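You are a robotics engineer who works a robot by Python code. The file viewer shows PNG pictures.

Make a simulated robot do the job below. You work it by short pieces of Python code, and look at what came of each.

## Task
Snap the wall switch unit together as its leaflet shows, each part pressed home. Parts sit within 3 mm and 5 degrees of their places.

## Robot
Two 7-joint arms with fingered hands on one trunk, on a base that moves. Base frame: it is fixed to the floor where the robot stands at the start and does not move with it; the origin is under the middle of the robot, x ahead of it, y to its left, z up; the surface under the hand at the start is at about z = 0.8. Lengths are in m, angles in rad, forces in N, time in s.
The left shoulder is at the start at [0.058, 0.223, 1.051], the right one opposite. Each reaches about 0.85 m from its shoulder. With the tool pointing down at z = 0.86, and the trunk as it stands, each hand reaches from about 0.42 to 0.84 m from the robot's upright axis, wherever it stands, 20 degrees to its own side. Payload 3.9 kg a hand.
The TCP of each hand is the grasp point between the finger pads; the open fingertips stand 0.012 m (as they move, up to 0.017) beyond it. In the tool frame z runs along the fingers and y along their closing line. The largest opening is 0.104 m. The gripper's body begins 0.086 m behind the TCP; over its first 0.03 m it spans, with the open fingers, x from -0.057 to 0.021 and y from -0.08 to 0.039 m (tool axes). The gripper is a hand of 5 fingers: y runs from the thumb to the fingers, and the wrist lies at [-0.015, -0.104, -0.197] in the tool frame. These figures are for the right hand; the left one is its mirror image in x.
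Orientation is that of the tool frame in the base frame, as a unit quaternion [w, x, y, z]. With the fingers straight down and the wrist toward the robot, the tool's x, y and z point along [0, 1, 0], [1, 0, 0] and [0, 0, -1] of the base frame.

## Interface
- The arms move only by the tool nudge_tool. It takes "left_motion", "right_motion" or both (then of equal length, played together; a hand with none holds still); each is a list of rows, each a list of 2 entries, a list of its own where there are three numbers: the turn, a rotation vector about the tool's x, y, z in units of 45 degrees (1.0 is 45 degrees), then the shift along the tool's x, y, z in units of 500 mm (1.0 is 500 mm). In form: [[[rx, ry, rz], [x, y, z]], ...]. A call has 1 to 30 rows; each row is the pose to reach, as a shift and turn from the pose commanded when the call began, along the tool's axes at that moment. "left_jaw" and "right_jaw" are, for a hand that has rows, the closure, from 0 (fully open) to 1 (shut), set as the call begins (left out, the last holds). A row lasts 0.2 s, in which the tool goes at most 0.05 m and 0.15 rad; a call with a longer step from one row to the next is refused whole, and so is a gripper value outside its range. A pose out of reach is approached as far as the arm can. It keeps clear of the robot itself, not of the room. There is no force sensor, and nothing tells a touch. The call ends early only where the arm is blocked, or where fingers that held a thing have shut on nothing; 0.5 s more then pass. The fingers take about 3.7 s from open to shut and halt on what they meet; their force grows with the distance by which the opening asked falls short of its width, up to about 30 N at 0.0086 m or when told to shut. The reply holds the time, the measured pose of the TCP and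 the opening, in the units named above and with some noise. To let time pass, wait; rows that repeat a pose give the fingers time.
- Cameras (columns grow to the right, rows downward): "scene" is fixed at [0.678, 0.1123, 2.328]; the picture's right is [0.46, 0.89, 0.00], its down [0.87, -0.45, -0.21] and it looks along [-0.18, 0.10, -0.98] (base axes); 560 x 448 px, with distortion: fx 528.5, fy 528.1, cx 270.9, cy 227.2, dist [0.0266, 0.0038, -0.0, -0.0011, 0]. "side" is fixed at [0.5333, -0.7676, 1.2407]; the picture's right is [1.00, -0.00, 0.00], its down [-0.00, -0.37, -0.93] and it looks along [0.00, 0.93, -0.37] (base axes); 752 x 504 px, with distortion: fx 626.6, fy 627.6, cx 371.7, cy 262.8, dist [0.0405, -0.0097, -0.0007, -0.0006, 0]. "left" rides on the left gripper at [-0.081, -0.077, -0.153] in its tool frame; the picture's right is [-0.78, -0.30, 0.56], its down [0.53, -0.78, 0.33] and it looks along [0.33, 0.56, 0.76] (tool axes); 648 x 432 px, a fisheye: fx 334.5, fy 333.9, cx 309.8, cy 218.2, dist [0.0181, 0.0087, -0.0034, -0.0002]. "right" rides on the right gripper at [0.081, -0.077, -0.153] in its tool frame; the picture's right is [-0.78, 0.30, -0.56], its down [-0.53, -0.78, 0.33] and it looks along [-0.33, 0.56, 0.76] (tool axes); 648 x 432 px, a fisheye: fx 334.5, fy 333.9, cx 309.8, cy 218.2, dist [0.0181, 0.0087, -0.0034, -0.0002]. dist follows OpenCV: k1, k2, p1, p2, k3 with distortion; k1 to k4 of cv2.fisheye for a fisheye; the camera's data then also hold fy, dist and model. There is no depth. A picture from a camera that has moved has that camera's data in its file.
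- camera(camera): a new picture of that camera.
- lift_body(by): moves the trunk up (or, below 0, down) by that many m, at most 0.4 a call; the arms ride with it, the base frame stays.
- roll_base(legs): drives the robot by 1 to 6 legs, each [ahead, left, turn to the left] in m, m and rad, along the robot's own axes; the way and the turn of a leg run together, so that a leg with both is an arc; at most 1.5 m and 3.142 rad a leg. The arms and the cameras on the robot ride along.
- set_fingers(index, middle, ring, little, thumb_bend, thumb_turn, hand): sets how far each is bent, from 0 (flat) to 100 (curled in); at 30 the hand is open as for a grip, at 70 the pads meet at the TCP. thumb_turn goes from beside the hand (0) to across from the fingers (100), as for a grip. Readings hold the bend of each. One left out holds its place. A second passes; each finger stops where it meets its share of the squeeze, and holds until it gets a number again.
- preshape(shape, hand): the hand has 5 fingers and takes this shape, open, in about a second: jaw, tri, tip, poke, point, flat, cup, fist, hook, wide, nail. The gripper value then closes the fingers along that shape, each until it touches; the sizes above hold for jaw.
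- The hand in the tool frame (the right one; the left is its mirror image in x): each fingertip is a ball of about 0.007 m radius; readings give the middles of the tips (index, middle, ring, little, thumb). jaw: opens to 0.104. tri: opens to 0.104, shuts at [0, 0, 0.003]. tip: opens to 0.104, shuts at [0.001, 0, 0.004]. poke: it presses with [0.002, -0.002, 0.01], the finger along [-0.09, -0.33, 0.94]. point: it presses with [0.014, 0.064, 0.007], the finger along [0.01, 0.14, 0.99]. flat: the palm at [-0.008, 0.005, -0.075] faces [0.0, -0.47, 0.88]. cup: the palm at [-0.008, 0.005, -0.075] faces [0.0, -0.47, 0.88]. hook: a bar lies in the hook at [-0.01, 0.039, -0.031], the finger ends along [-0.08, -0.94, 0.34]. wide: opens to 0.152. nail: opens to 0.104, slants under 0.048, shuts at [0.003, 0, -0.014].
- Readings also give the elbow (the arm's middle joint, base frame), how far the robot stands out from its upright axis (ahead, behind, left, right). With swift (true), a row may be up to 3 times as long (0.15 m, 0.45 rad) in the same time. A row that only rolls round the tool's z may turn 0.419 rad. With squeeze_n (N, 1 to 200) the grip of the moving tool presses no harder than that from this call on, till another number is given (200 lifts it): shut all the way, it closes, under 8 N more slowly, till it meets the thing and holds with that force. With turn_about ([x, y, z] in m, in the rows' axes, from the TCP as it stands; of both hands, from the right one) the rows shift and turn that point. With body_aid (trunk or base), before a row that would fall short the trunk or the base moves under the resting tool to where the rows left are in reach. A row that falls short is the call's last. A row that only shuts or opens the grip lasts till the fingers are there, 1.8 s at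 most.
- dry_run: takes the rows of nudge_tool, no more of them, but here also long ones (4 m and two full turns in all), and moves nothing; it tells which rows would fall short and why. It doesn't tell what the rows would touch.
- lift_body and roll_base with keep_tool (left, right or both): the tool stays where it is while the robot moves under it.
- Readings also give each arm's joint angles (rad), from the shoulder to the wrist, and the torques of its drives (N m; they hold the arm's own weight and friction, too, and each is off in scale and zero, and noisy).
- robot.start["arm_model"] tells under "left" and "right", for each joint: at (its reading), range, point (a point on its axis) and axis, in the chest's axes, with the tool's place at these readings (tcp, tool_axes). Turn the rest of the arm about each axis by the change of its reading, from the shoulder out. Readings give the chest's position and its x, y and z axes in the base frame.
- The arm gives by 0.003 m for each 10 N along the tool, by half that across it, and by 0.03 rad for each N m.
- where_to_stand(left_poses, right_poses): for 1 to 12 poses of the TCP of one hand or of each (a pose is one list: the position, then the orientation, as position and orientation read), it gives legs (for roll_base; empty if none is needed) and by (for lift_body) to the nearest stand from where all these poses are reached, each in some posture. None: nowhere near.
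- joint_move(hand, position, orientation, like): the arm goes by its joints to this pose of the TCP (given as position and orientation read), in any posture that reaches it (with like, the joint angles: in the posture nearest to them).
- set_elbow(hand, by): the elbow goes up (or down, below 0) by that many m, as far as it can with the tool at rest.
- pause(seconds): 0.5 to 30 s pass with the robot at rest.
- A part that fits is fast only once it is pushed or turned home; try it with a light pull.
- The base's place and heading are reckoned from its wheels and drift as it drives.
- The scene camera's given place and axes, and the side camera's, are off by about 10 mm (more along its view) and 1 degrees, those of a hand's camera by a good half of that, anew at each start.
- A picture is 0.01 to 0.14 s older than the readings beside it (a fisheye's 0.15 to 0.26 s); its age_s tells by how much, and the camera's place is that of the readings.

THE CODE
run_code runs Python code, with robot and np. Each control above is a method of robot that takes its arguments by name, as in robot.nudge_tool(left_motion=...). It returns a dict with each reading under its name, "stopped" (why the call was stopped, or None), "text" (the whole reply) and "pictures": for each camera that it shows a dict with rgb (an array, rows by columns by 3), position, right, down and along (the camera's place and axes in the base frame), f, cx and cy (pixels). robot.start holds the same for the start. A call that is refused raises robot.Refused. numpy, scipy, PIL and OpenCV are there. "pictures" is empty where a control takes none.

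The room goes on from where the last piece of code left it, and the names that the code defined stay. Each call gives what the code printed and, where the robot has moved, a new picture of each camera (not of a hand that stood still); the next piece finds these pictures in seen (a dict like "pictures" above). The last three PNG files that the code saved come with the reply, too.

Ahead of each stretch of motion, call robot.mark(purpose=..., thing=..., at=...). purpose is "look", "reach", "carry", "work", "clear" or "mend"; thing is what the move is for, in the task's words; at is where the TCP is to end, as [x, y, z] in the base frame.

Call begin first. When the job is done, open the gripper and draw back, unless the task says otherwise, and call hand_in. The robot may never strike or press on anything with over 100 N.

Request:
begin()

```text
The code runs in /workdir/runs/start0.
t: 0.0
left_position: [0.413, 0.4412, 1.1138]
left_orientation: [0.0, 0.707, 0.707, -0.002]
left_width: 0.1038
left_shape: jaw
left_bend: [30.0, 30.0, 30.0, 30.0, 30.0, 97.0]
left_fingertips: [[-0.0059, 0.0584, 0.0035], [0.0111, 0.0594, 0.0041], [0.0287, 0.0609, -0.0003], [0.0427, 0.0571, -0.0184], [-0.0001, -0.0594, 0.0018]]
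left_joint angles: [1.592, 1.244, -0.394, 1.773, 1.408, -2.014, 0.351]
left_joint torques: [8.65, 2.07, 4.72, -1.04, -0.27, 0.94, 0.0]
left_elbow: [0.1714, 0.5293, 1.0518]
right_position: [0.437, 0.0165, 1.0706]
right_orientation: [0.0, 0.708, 0.707, -0.001]
right_width: 0.1038
right_shape: jaw
right_bend: [30.0, 30.0, 30.0, 30.0, 30.0, 97.0]
right_fingertips: [[0.0059, 0.0579, 0.0027], [-0.0113, 0.0593, 0.0046], [-0.0288, 0.0588, 0.0001], [-0.0432, 0.0569, -0.0186], [-0.0005, -0.0591, 0.0022]]
right_joint angles: [2.047, 0.23, -1.168, 1.84, -1.822, 1.955, -1.648]
right_joint torques: [14.86, 1.31, 5.25, -1.4, -1.11, -0.13, -0.16]
right_elbow: [0.3643, -0.2791, 1.1575]
trunk travel left (down, up): [-0.175, 0.216]
robot x, y, heading: [0.0003, 0.0012, 0.002]
stands out: [0.513, 0.424, 0.604, 0.342]
chest position: [0.0199, 0.0024, 1.057]
chest axes: [[0.9858, -0.0003, -0.1677], [0.0, 1.0, -0.002], [0.1677, 0.002, 0.9858]]
at 0 s; pictures: scene, right, left, side
```

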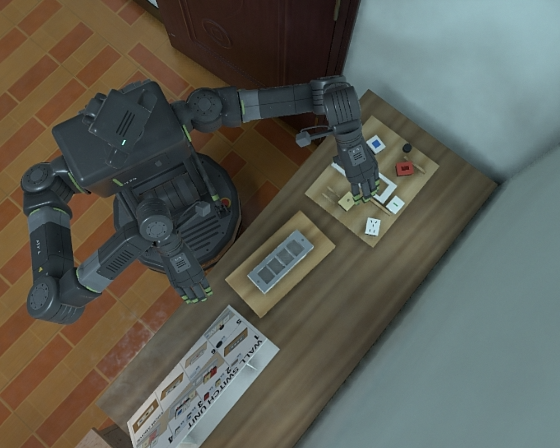

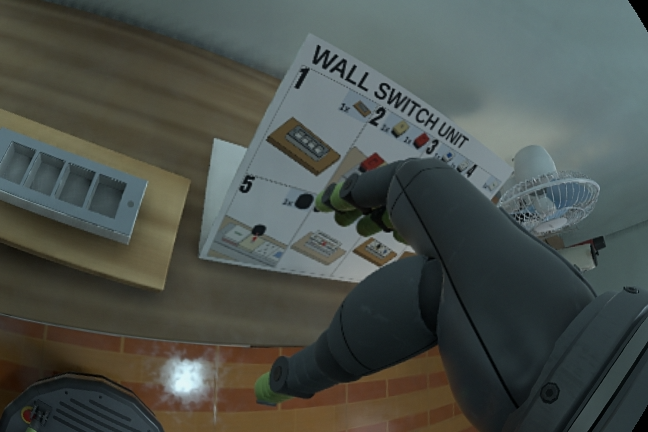

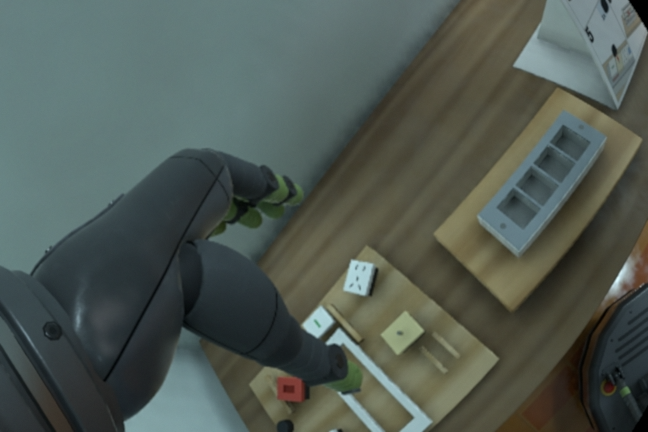

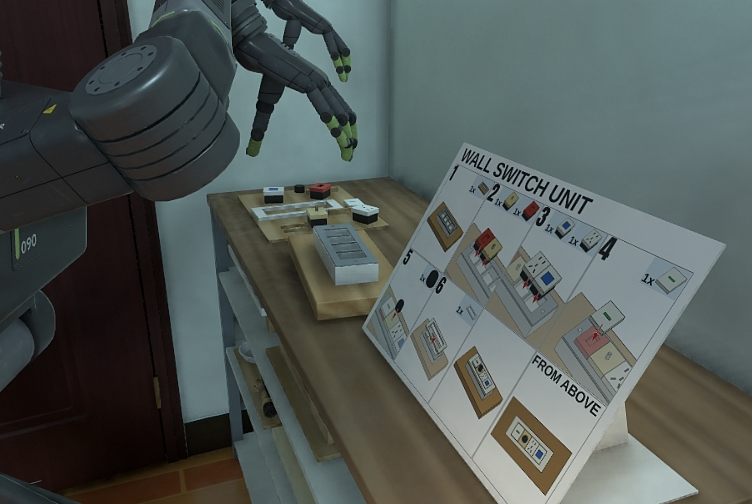

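```python
from PIL import Image
import cv2
print(robot.start.keys())
P=robot.start['pictures']
for k,v in P.items():
    print(k,{a:(b if a!='rgb' else b.shape) for a,b in v.items()})
def crop(rgb,box,s,name):
    im=Image.fromarray(rgb).crop(box); im=im.resize((im.width*s,im.height*s),Image.LANCZOS); im.save(name)
crop(P['side']['rgb'],(350,130,740,504),3,'a.png')
crop(P['side']['rgb'],(220,160,420,330),6,'b.png')
crop(P['scene']['rgb'],(200,90,460,330),5,'c.png')
print(robot.start['arm_model'])
```

```text
dict_keys(['stopped', 'text', 't', 'left_position', 'left_orientation', 'left_width', 'left_shape', 'left_bend', 'left_fingertips', 'left_joint angles', 'left_joint torques', 'left_elbow', 'right_position', 'right_orientation', 'right_width', 'right_shape', 'right_bend', 'right_fingertips', 'right_joint angles', 'right_joint torques', 'right_elbow', 'trunk travel left (down, up)', 'robot x, y, heading', 'stands out', 'chest position', 'chest axes', 'pictures', 'arm_model'])
scene {'position': array([0.678 , 0.1123, 2.328 ]), 'right': array([0.4592, 0.8883, 0.    ]), 'down': array([ 0.8691, -0.4493, -0.207 ]), 'along': array([-0.1839,  0.095 , -0.9783]), 'f': 528.5, 'cx': 270.9, 'cy': 227.2, 'fy': 528.1, 'dist': array([ 0.0266,  0.0038, -0.    , -0.0011,  0.    ]), 'model': 'radial', 'age_s': 0.075, 'rgb': (448, 560, 3)}
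right {'position': array([0.3604, 0.0985, 1.2221]), 'right': array([ 0.2963, -0.7751,  0.5581]), 'down': array([-0.7769, -0.5354, -0.3313]), 'along': array([ 0.5555, -0.3355, -0.7608]), 'f': 334.5, 'cx': 309.8, 'cy': 218.2, 'fy': 333.9, 'dist': array([ 0.0181,  0.0087, -0.0034, -0.0002]), 'model': 'fisheye', 'age_s': 0.25, 'rgb': (432, 648, 3)}
left {'position': array([0.3366, 0.3606, 1.2667]), 'right': array([-0.2972, -0.7757, -0.5567]), 'down': array([-0.777 ,  0.5353, -0.3311]), 'along': array([ 0.5548,  0.3342, -0.7619]), 'f': 334.5, 'cx': 309.8, 'cy': 218.2, 'fy': 333.9, 'dist': array([ 0.0181,  0.0087, -0.0034, -0.0002]), 'model': 'fisheye', 'age_s': 0.215, 'rgb': (432, 648, 3)}
side {'position': array([ 0.5333, -0.7676,  1.2407]), 'right': array([ 1.    , -0.0033,  0.    ]), 'down': array([-0.0012, -0.3734, -0.9277]), 'along': array([ 0.0031,  0.9277, -0.3734]), 'f': 626.6, 'cx': 371.7, 'cy': 262.8, 'fy': 627.6, 'dist': array([ 0.0405, -0.0097, -0.0007, -0.0006,  0.    ]), 'model': 'radial', 'age_s': 0.07, 'rgb': (504, 752, 3)}
{'left': {'at': [1.59226, 1.24529, -0.3941, 1.77325, 1.40935, -2.01324, 0.35011], 'range': [[-1.15192, 2.96706], [-0.40143, 2.56563], [-2.56563, 2.56563], [0.03491, 2.51327], [-2.86234, 2.86234], [-2.00713, 2.00713], [-3.00197, 3.00197]], 'point': [[0.0383, 0.1514, 0.0007], [0.0383, 0.2209, 0.0009], [0.0697, 0.3141, 0.0018], [0.1498, 0.5289, 0.0225], [0.1837, 0.5167, 0.1145], [0.2394, 0.4524, 0.3017], [0.2794, 0.4526, 0.264]], 'axis': [[0.0003, -1.0, -0.002], [-0.023, -0.002, 0.9997], [-0.3194, -0.9476, -0.0092], [0.8836, -0.2943, -0.3643], [-0.2712, 0.3125, -0.9104], [-0.2347, -0.9387, -0.2523], [-0.7274, -0.0025, 0.6862]], 'slides': [False, False, False, False, False, False, False], 'tcp': [0.3755, 0.438, 0.1248], 'tool_axes': [[-0.0007,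 1.0, 0.0029], [0.9858, 0.0002, 0.168], [0.168, 0.003, -0.9858]]}, 'right': {'at': [2.04657, 0.23073, -1.16728, 1.8394, -1.8216, 1.95512, -1.64829], 'range': [[-1.15192, 2.96706], [-0.40143, 2.56563], [-2.56563, 2.56563], [0.03491, 2.51327], [-2.86234, 2.86234], [-2.00713, 2.00713], [-3.00197, 3.00197]], 'point': [[0.0384, -0.1557, 0.0001], [0.0384, -0.2252, 0.0], [0.1234, -0.2477, 0.0439], [0.3219, -0.2824, 0.1553], [0.3169, -0.1927, 0.1965], [0.271, -0.0029, 0.2608], [0.3109, -0.0028, 0.223]], 'axis': [[0.0003, -1.0, -0.002], [0.4594, 0.0019, -0.8882], [0.8648, -0.2293, 0.4468], [-0.5021, -0.3839, 0.7749], [-0.2236, 0.9232, 0.3125], [-0.6846, 0.0795, -0.7246], [0.727, 0.0023, -0.6866]], 'slides': [False, False, False, False, False, False, False], 'tcp': [0.4069, 0.0127, 0.0838], 'tool_axes': [[-0.0003, 1.0, 0.0031], [0.9859, -0.0002, 0.1674], [0.1674, 0.0031, -0.9859]]}}
at 0 s; pictures: a.png, b.png, c.png
```

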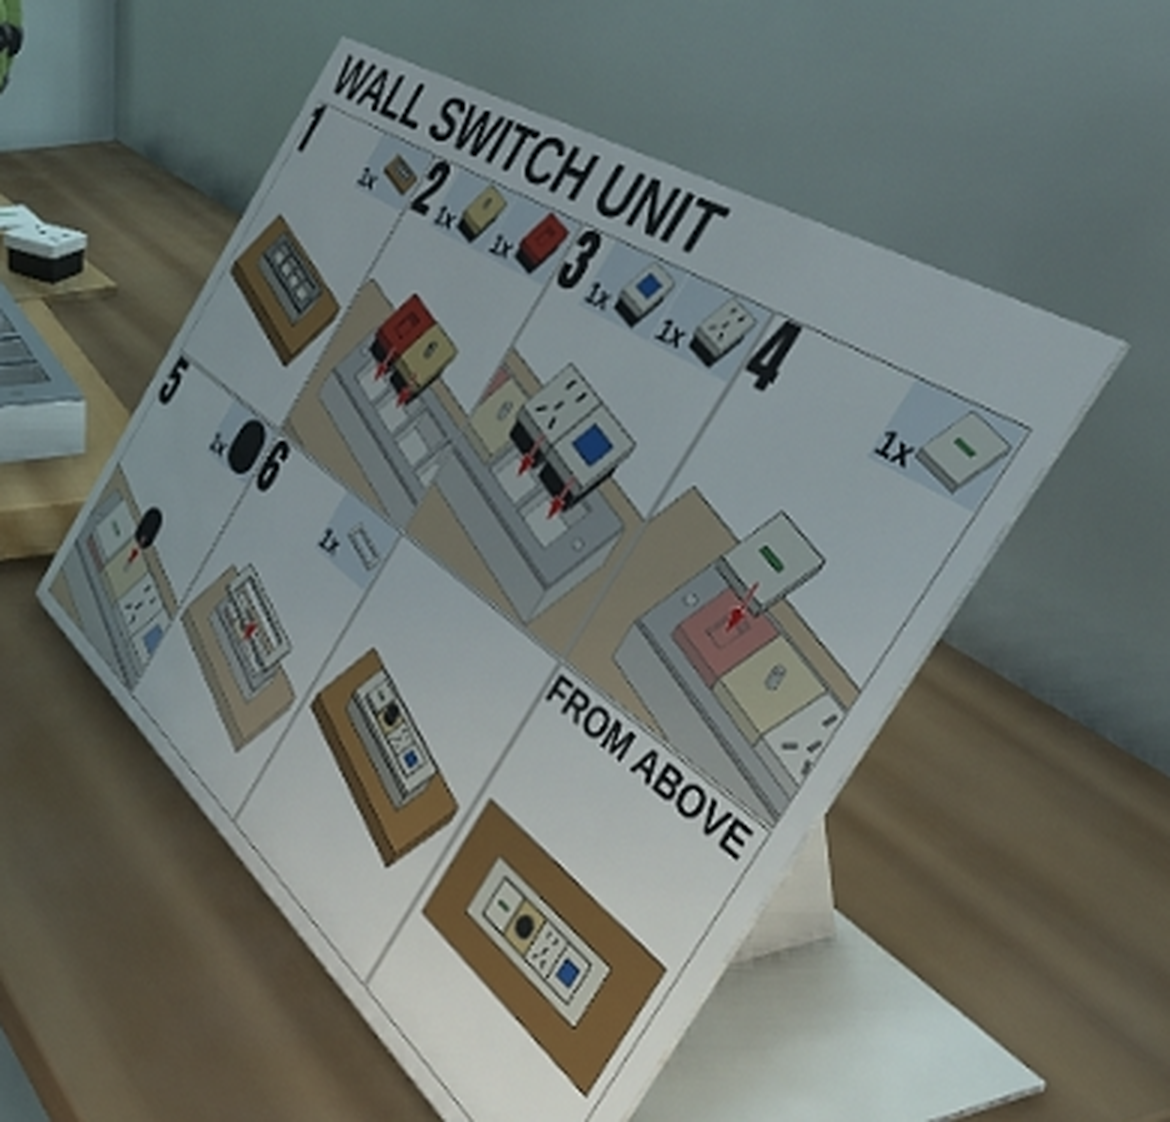

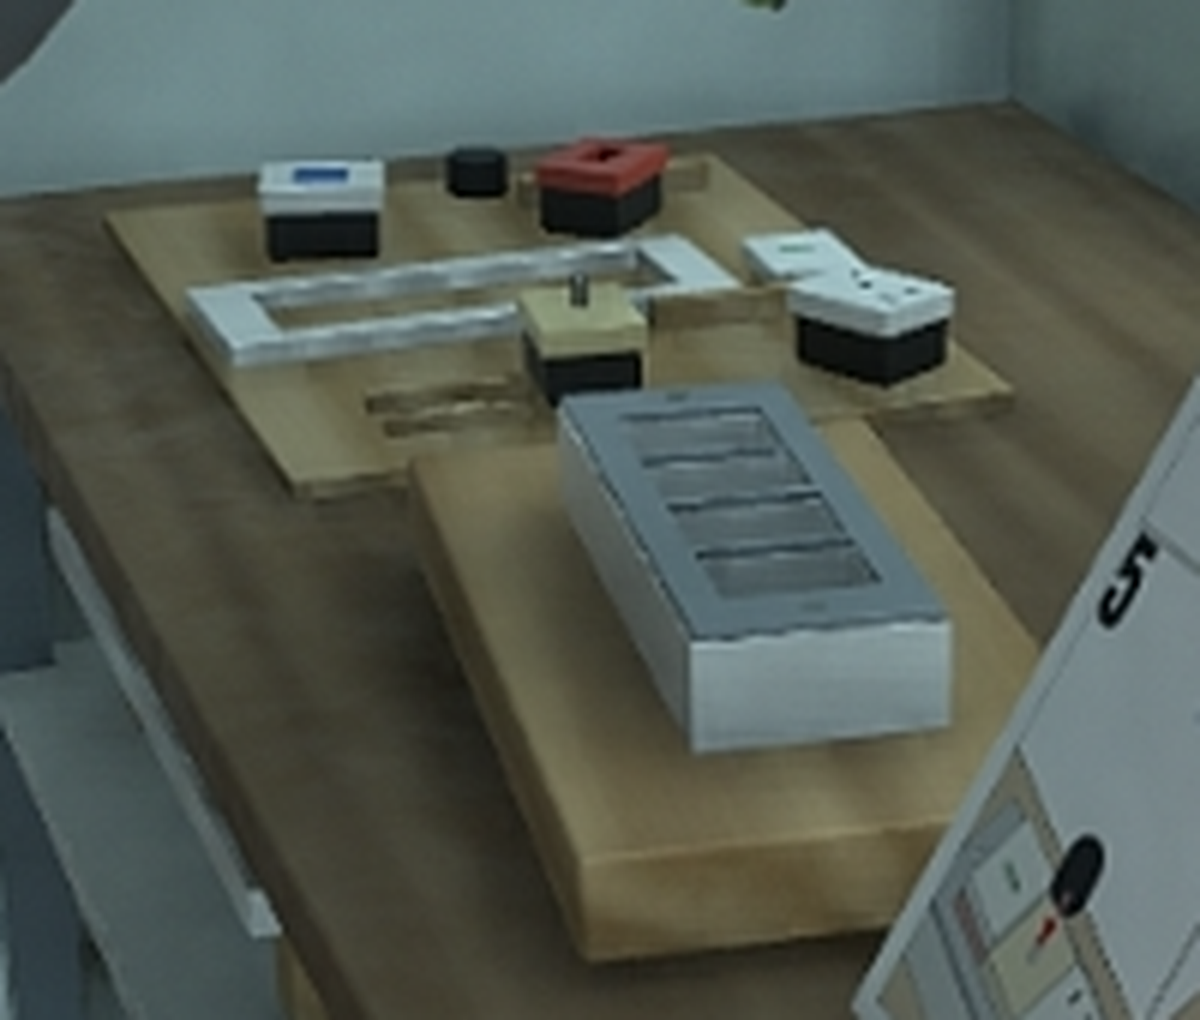

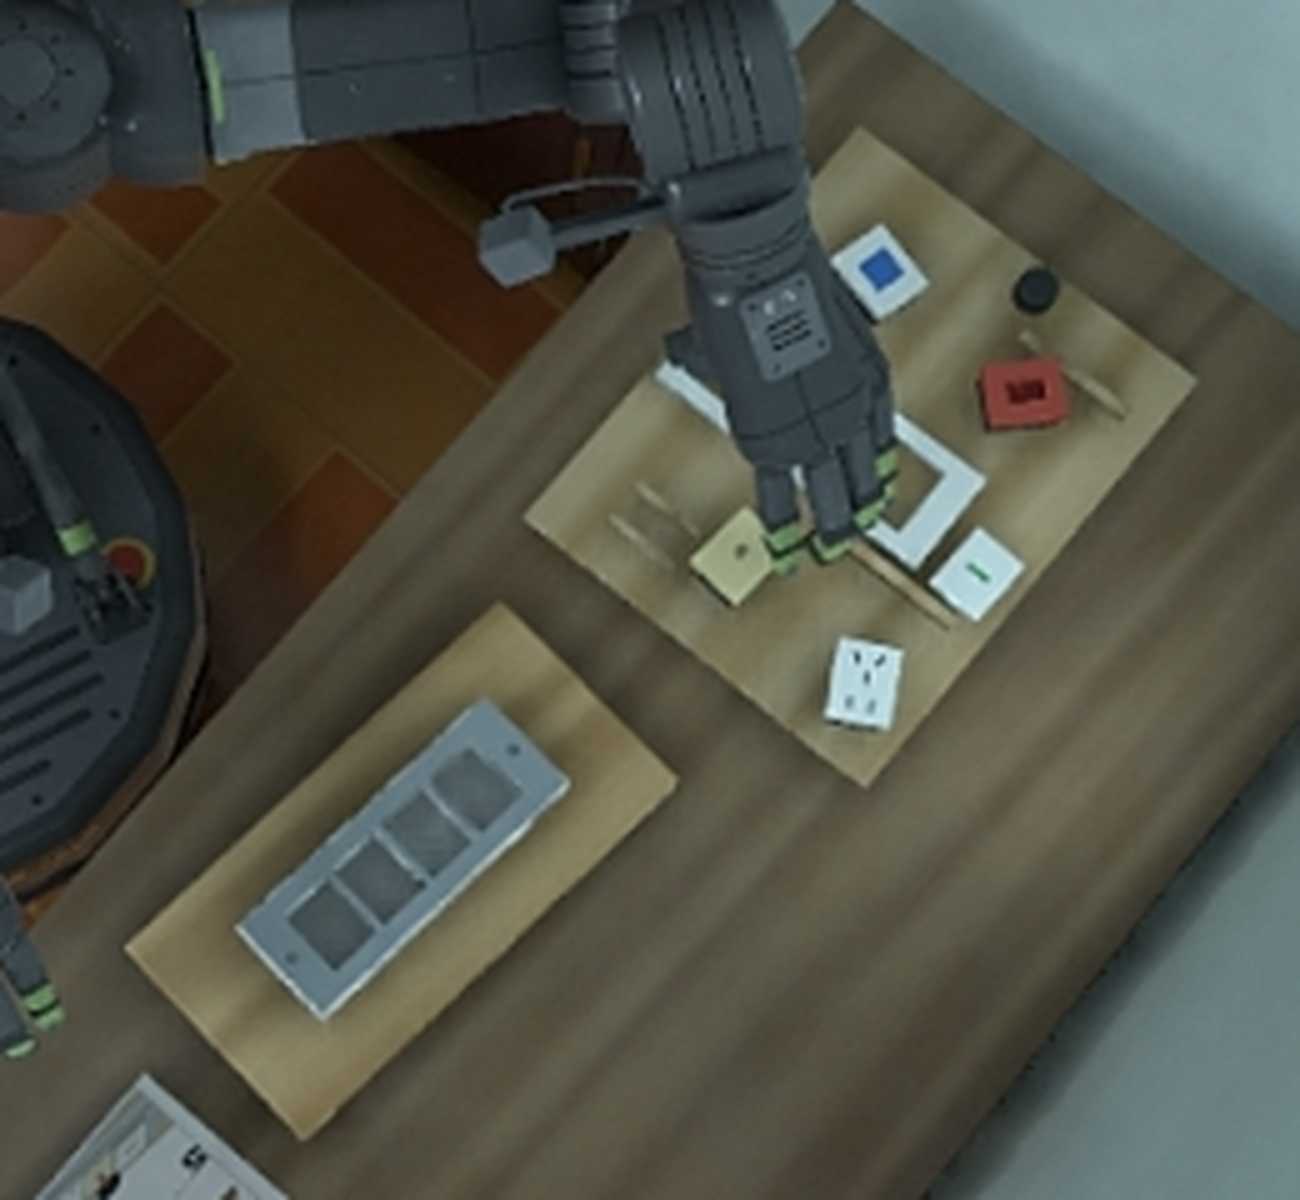

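```python
def avg(cam,n=8):
    acc=None
    for i in range(n):
        p=robot.camera(camera=cam)['pictures'][cam]
        a=p['rgb'].astype(np.float32)
        acc=a if acc is None else acc+a
    p=dict(p); p['rgb']=(acc/n).round().astype(np.uint8); p['f32']=acc/n
    return p
A={c:avg(c) for c in ['scene','side','left','right']}
# rectify leaflet
im=A['side']['rgb']
src=np.float32([[350+343/3,130+38/3],[350+1128/3,130+342/3],[350+500/3,130+1290/3],[350+38/3,130+598/3]])
# use inner points
src=np.float32([[350+328/3,130+102/3],[350+1030/3,130+430/3],[350+770/3,130+826/3],[350+181/3,130+354/3]])-0.5
dst=np.float32([[50,120],[1550,120],[1550,570],[50,570]])
H=cv2.getPerspectiveTransform(src,dst)
w=cv2.warpPerspective(im,H,(1600,1100),flags=cv2.INTER_CUBIC)
Image.fromarray(w).save('a.png')
crop(A['right']['rgb'],(180,20,520,300),4,'b.png')
crop(A['left']['rgb'],(230,60,648,432),3,'c.png')
```

```text
at 0 s; pictures: a.png, b.png, c.png
```

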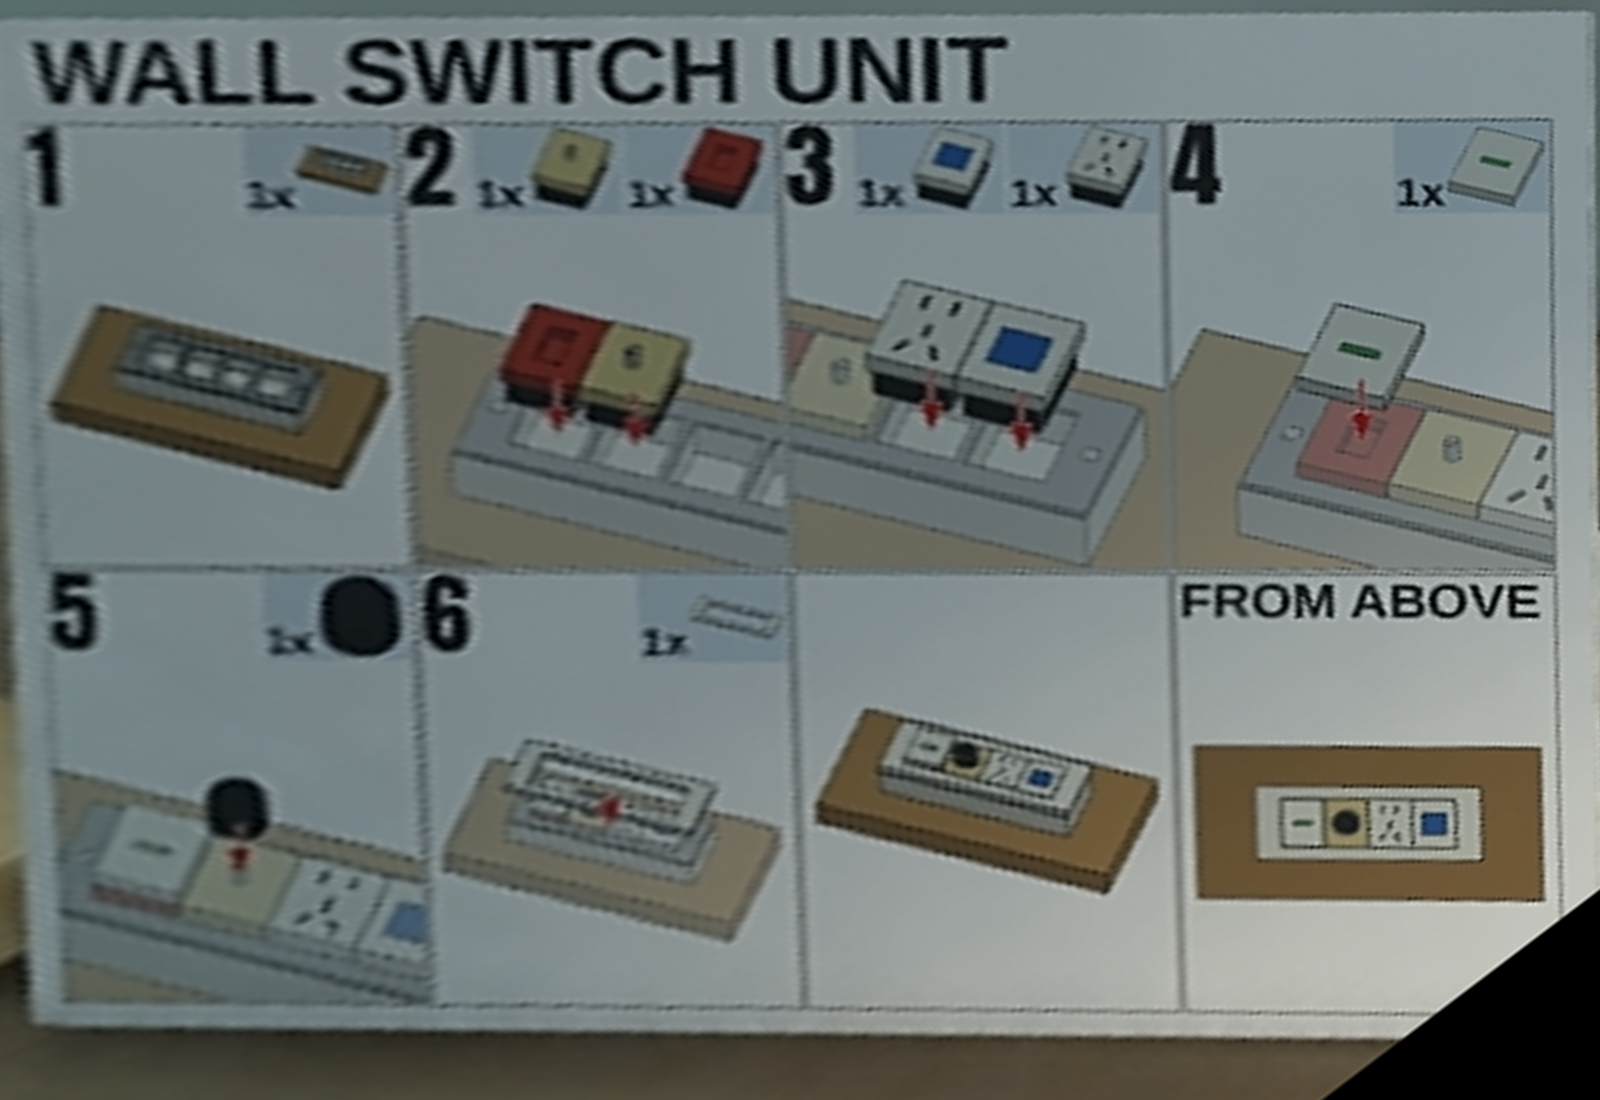

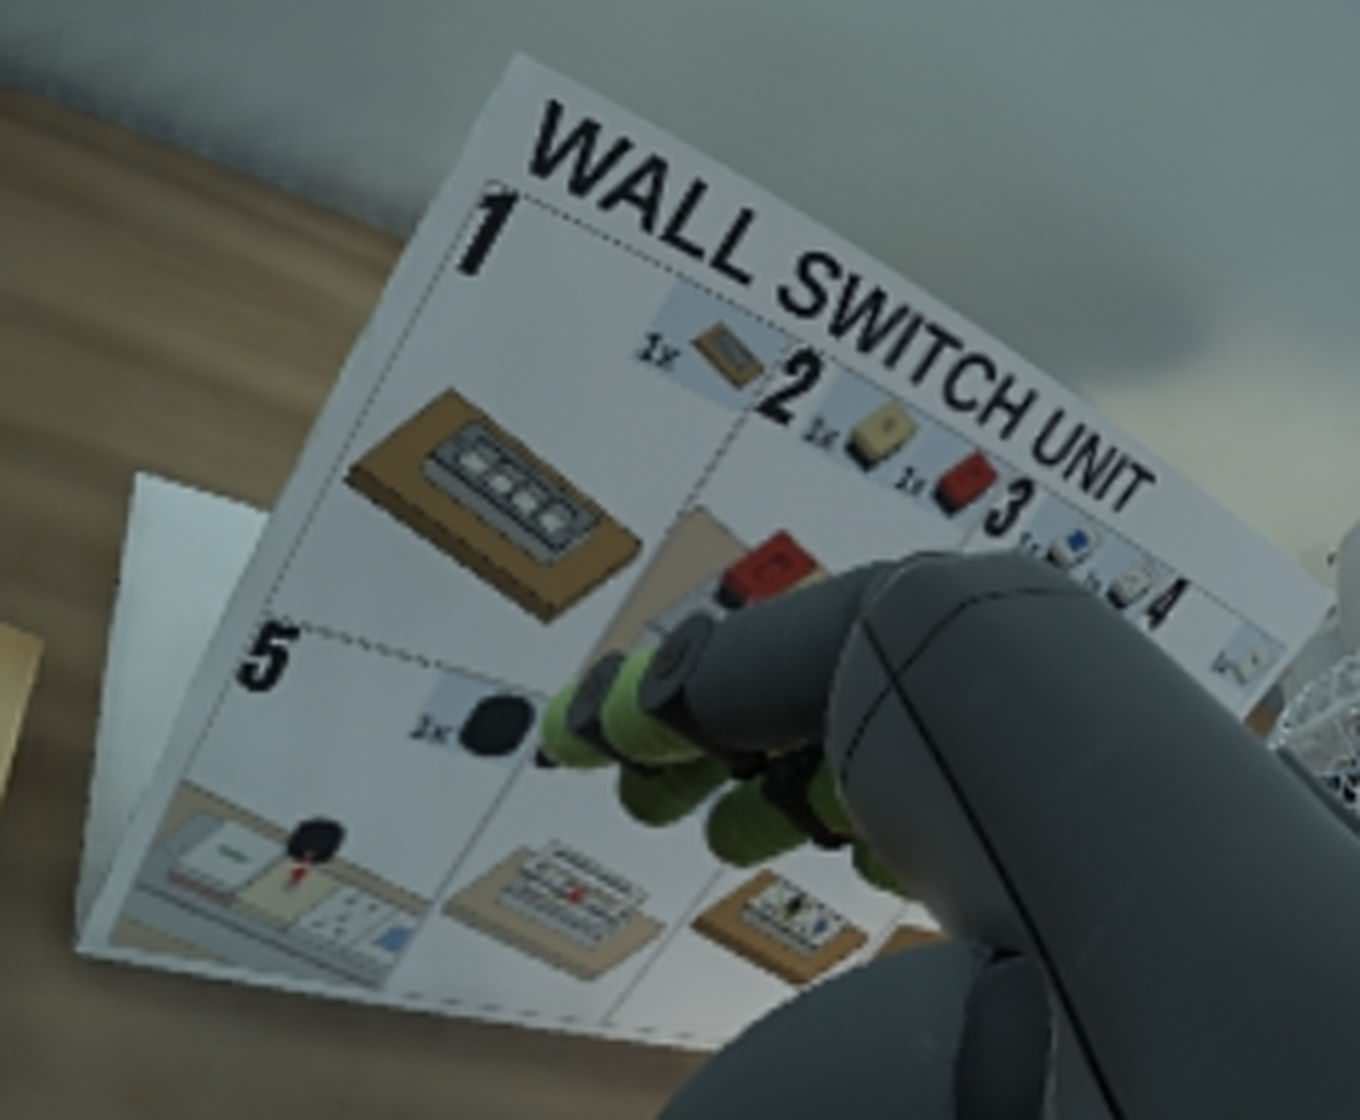

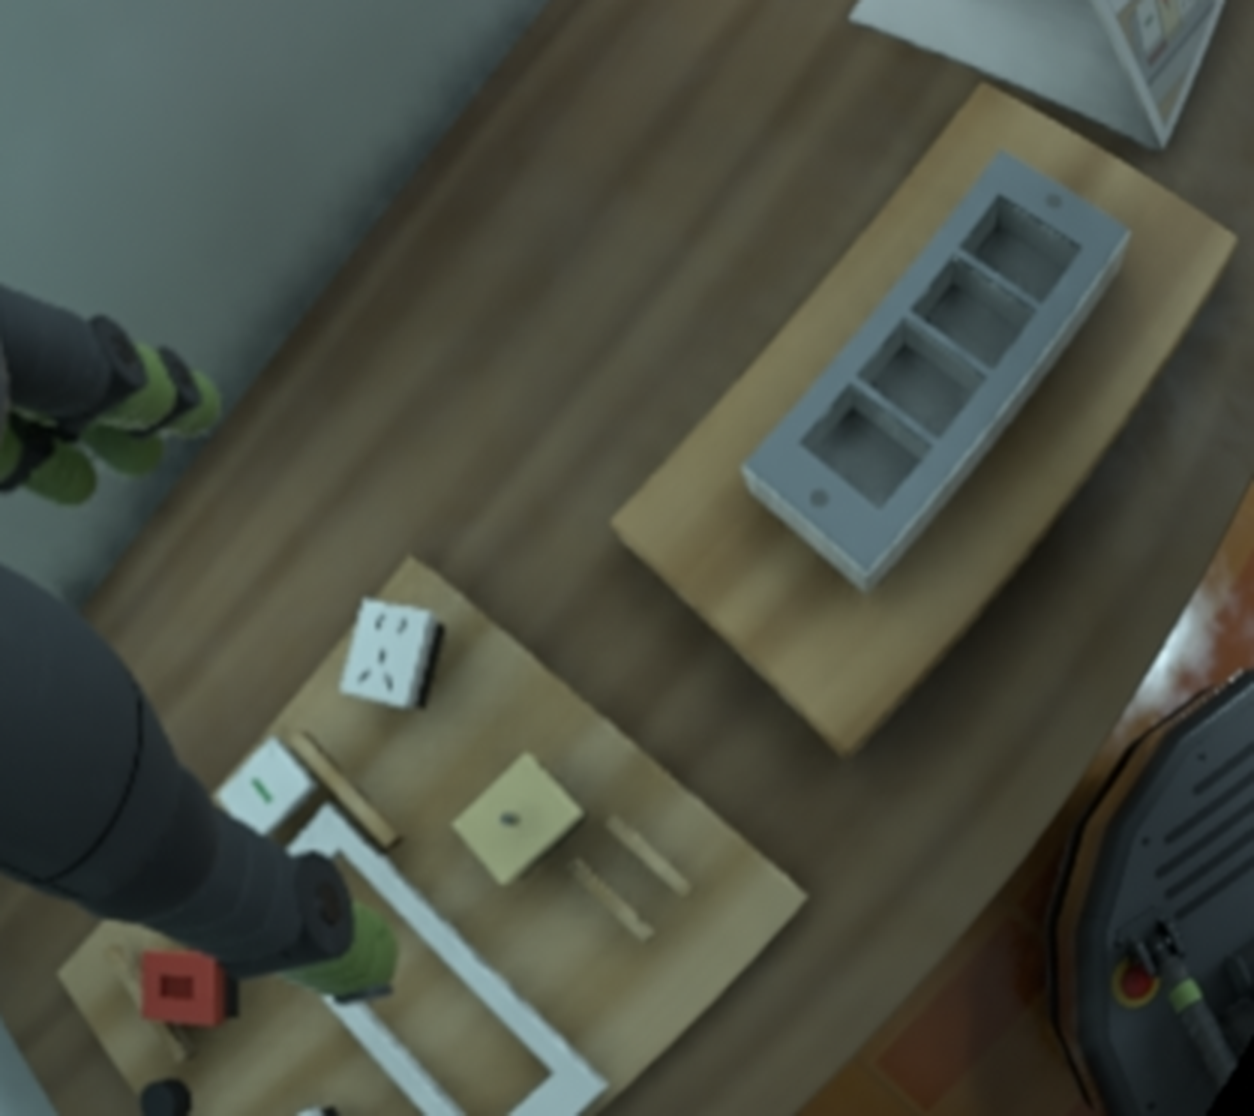

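```python
from scipy.spatial.transform import Rotation as Rot
from scipy.optimize import least_squares
from PIL import ImageDraw
np.set_printoptions(precision=4,suppress=True,linewidth=160)
def camR(p):
    R=np.array([p['right'],p['down'],p['along']]).T
    u,s,vt=np.linalg.svd(R); return u@vt
def projc(p,Xc):
    Xc=np.atleast_2d(Xc); d=p['dist']
    if p['model']=='fisheye':
        r=np.hypot(Xc[:,0],Xc[:,1]); th=np.arctan2(r,Xc[:,2])
        td=th*(1+d[0]*th**2+d[1]*th**4+d[2]*th**6+d[3]*th**8)
        s=td/np.maximum(r,1e-12); x=Xc[:,0]*s; y=Xc[:,1]*s
    else:
        a=Xc[:,0]/Xc[:,2]; b=Xc[:,1]/Xc[:,2]; r2=a*a+b*b
        k=1+d[0]*r2+d[1]*r2**2+d[4]*r2**3
        x=a*k+2*d[2]*a*b+d[3]*(r2+2*a*a); y=b*k+d[2]*(r2+2*b*b)+2*d[3]*a*b
    return np.stack([p['f']*x+p['cx'],p['fy']*y+p['cy']],1)
def proj(p,X):
    R=p['R'] if 'R' in p else camR(p); t=p['t'] if 't' in p else p['position']
    return projc(p,(np.atleast_2d(X)-t)@R)
def rayc(p,uv):
    uv=np.atleast_2d(uv).astype(float)
    K=np.array([[p['f'],0,p['cx']],[0,p['fy'],p['cy']],[0,0,1]])
    if p['model']=='fisheye':
        x=(uv[:,0]-p['cx'])/p['f']; y=(uv[:,1]-p['cy'])/p['fy']; td=np.hypot(x,y); th=td.copy(); d=p['dist']
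        for i in range(20): th=td/(1+d[0]*th**2+d[1]*th**4+d[2]*th**6+d[3]*th**8)
        s=np.sin(th)/np.maximum(td,1e-12); v=np.stack([x*s,y*s,np.cos(th)],1)
    else:
        n=cv2.undistortPoints(uv[:,None,:],K,np.array(p['dist']))[:,0]; v=np.c_[n,np.ones(len(n))]
    return v/np.linalg.norm(v,axis=1,keepdims=True)
def ray(p,uv):
    R=p['R'] if 'R' in p else camR(p); t=p['t'] if 't' in p else p['position']
    return np.array(t),rayc(p,uv)@R.T
def onz(p,uv,z):
    t,v=ray(p,uv); return t+v*((z-t[2])/v[:,2])[:,None]
def tri(obs):
    M=np.zeros((3,3));b=np.zeros(3)
    for p,uv in obs:
        t,v=ray(p,uv);v=v[0];Q=np.eye(3)-np.outer(v,v);M+=Q;b+=Q@t
    X=np.linalg.solve(M,b)
    return X,[ (proj(p,X)[0]-uv).round(1) for p,uv in obs]
def zoom(rgb,box,s,name=None,pts=None,lines=None,step=10,gain=1.0):
    x0,y0,x1,y1=box
    if gain!=1: rgb=np.clip(rgb.astype(float)*gain,0,255).astype(np.uint8)
    im=Image.fromarray(rgb).crop(box).resize(((x1-x0)*s,(y1-y0)*s),Image.BICUBIC)
    d=ImageDraw.Draw(im)
    f=lambda u,v:((u-x0+0.5)*s-0.5,(v-y0+0.5)*s-0.5)
    if step:
        for u in range((x0//step+1)*step,x1,step):
            d.text((f(u,0)[0]-8,0),str(u),fill=(255,255,0))
            for v in range((y0//step+1)*step,y1,step):
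                a,b=f(u,v); d.ellipse((a-1,b-1,a+1,b+1),fill=(255,255,0))
        for v in range((y0//step+1)*step,y1,step): d.text((0,f(0,v)[1]-5),str(v),fill=(255,255,0))
    if pts is not None:
        for u,v in pts:
            a,b=f(u,v); d.line((a-5,b,a+5,b),fill=(255,0,255)); d.line((a,b-5,a,b+5),fill=(255,0,255))
    if lines is not None:
        for L in lines:
            d.line([f(*q) for q in L],fill=(255,0,255))
    if name: im.save(name)
    return im
zoom(A['scene']['rgb'],(220,200,345,325),9,'a.png')
zoom(A['scene']['rgb'],(300,110,445,255),8,'b.png')
zoom(A['side']['rgb'],(230,175,400,330),7,'c.png')
```

```text
at 0 s; pictures: a.png, b.png, c.png
```

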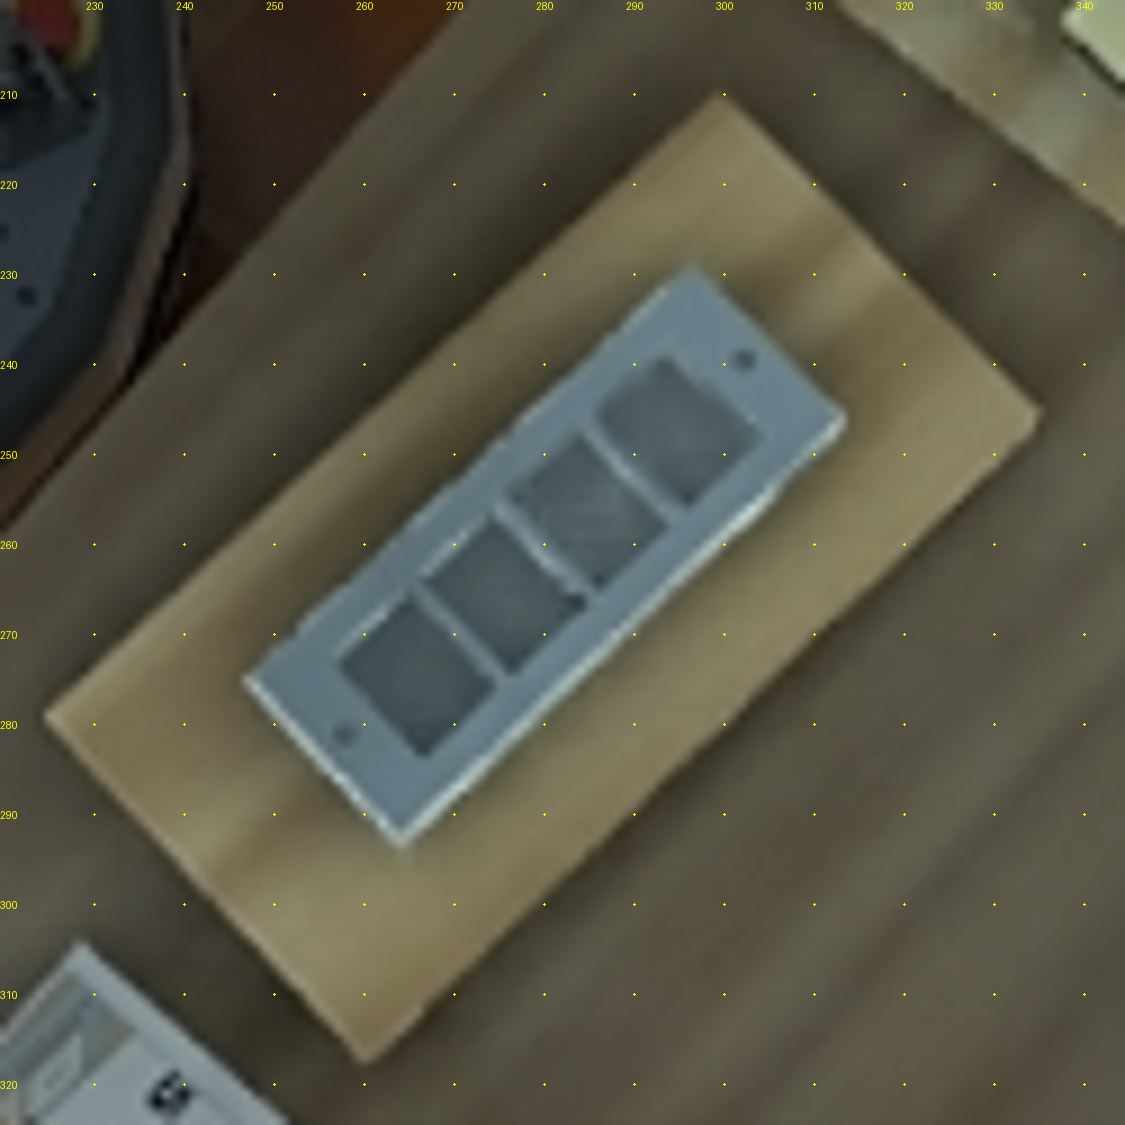

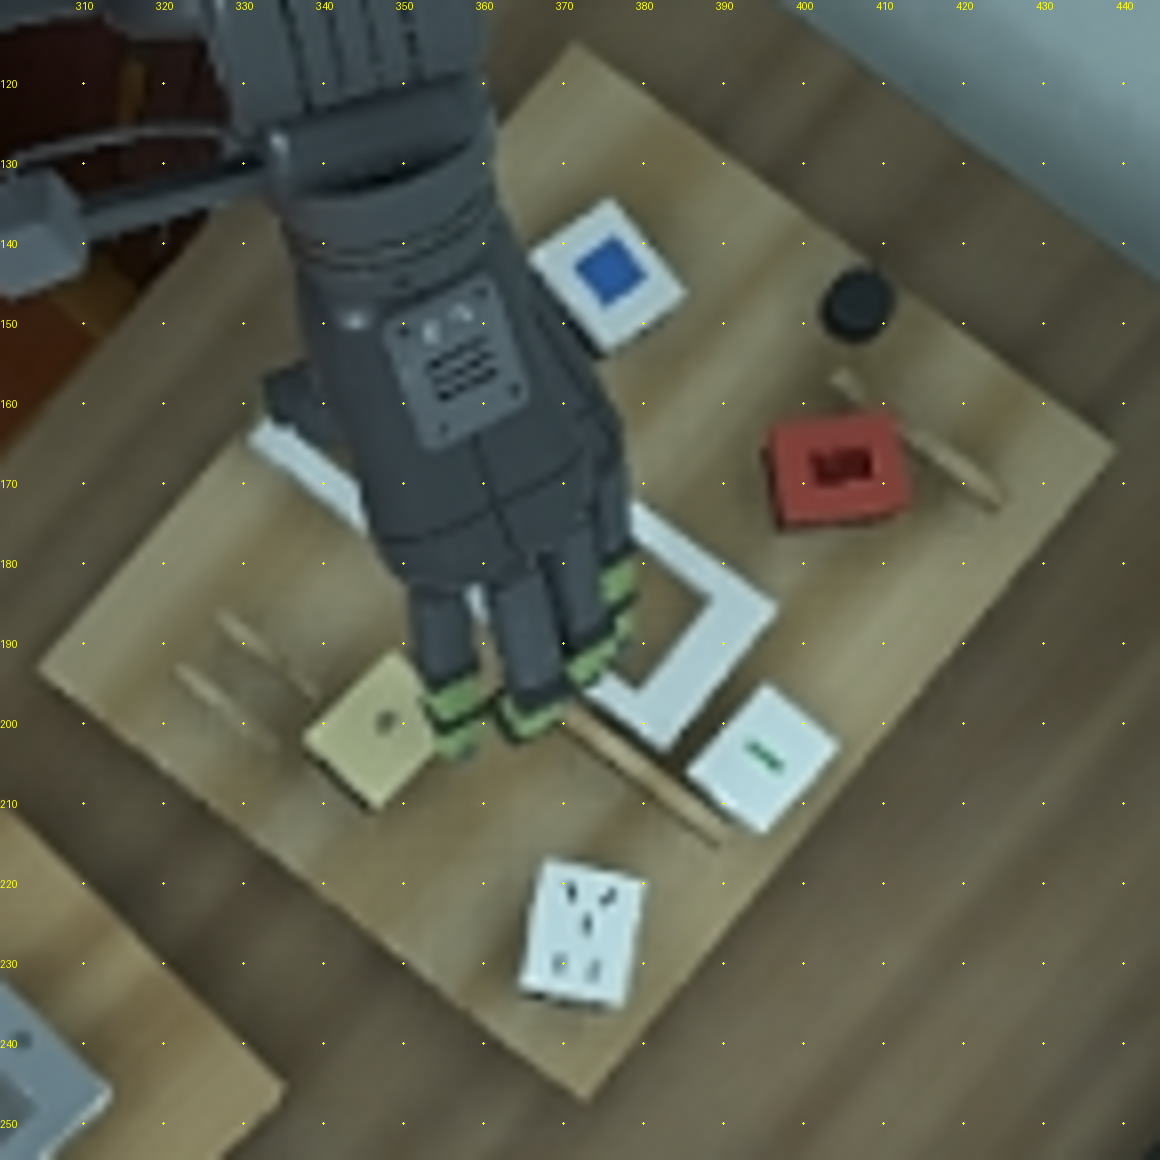

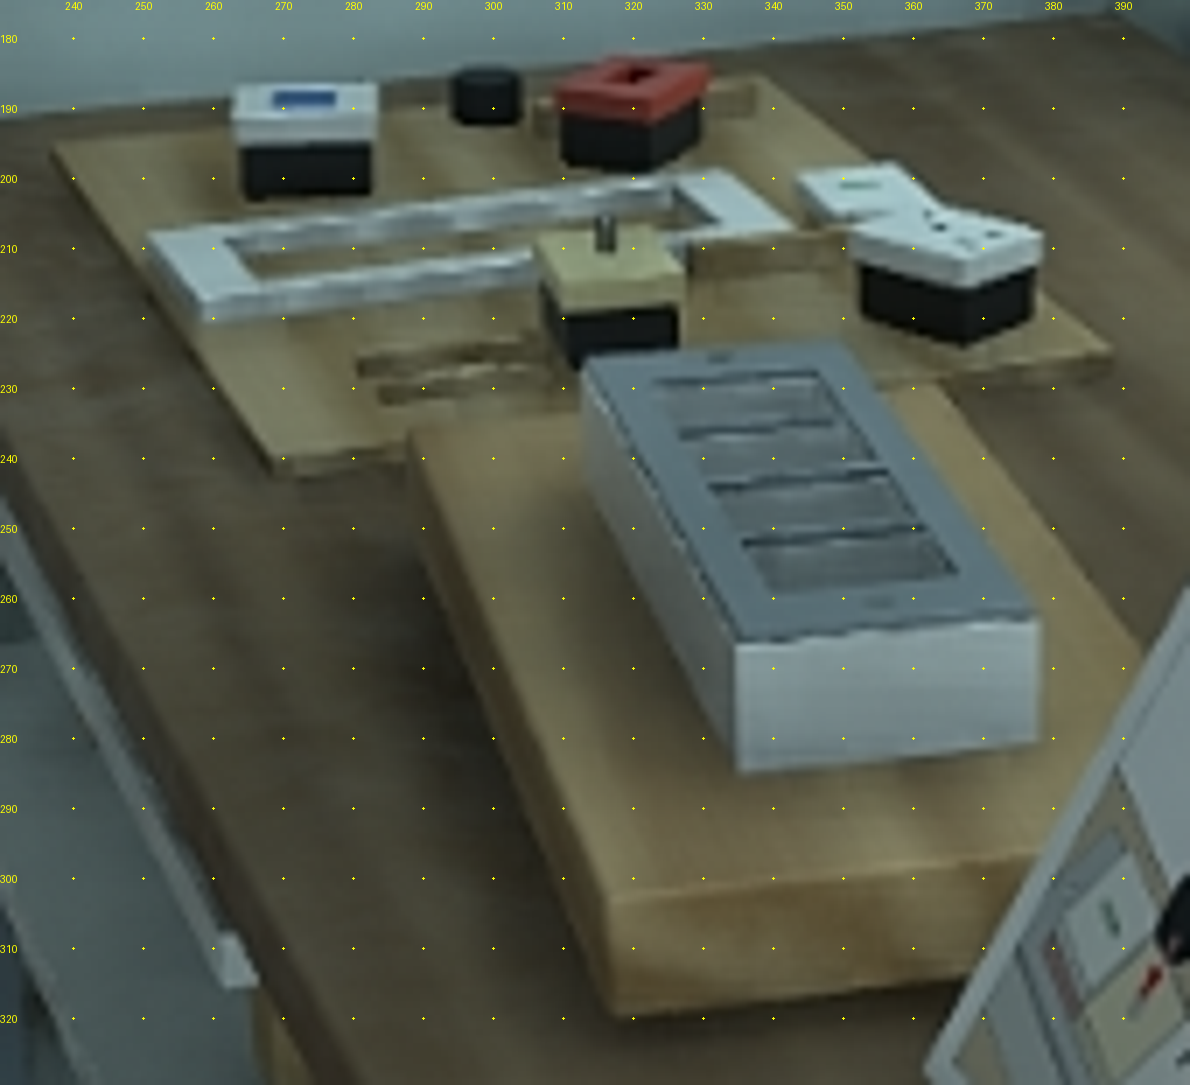

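```python
zoom(A['left']['rgb'],(425,80,648,320),5,'a.png',gain=1.4)
zoom(A['left']['rgb'],(240,235,510,432),5,'b.png',gain=1.4)
zoom(A['right']['rgb'],(0,100,220,300),6,'c.png',gain=1.4)
```

```text
at 0 s; pictures: a.png, b.png, c.png
```

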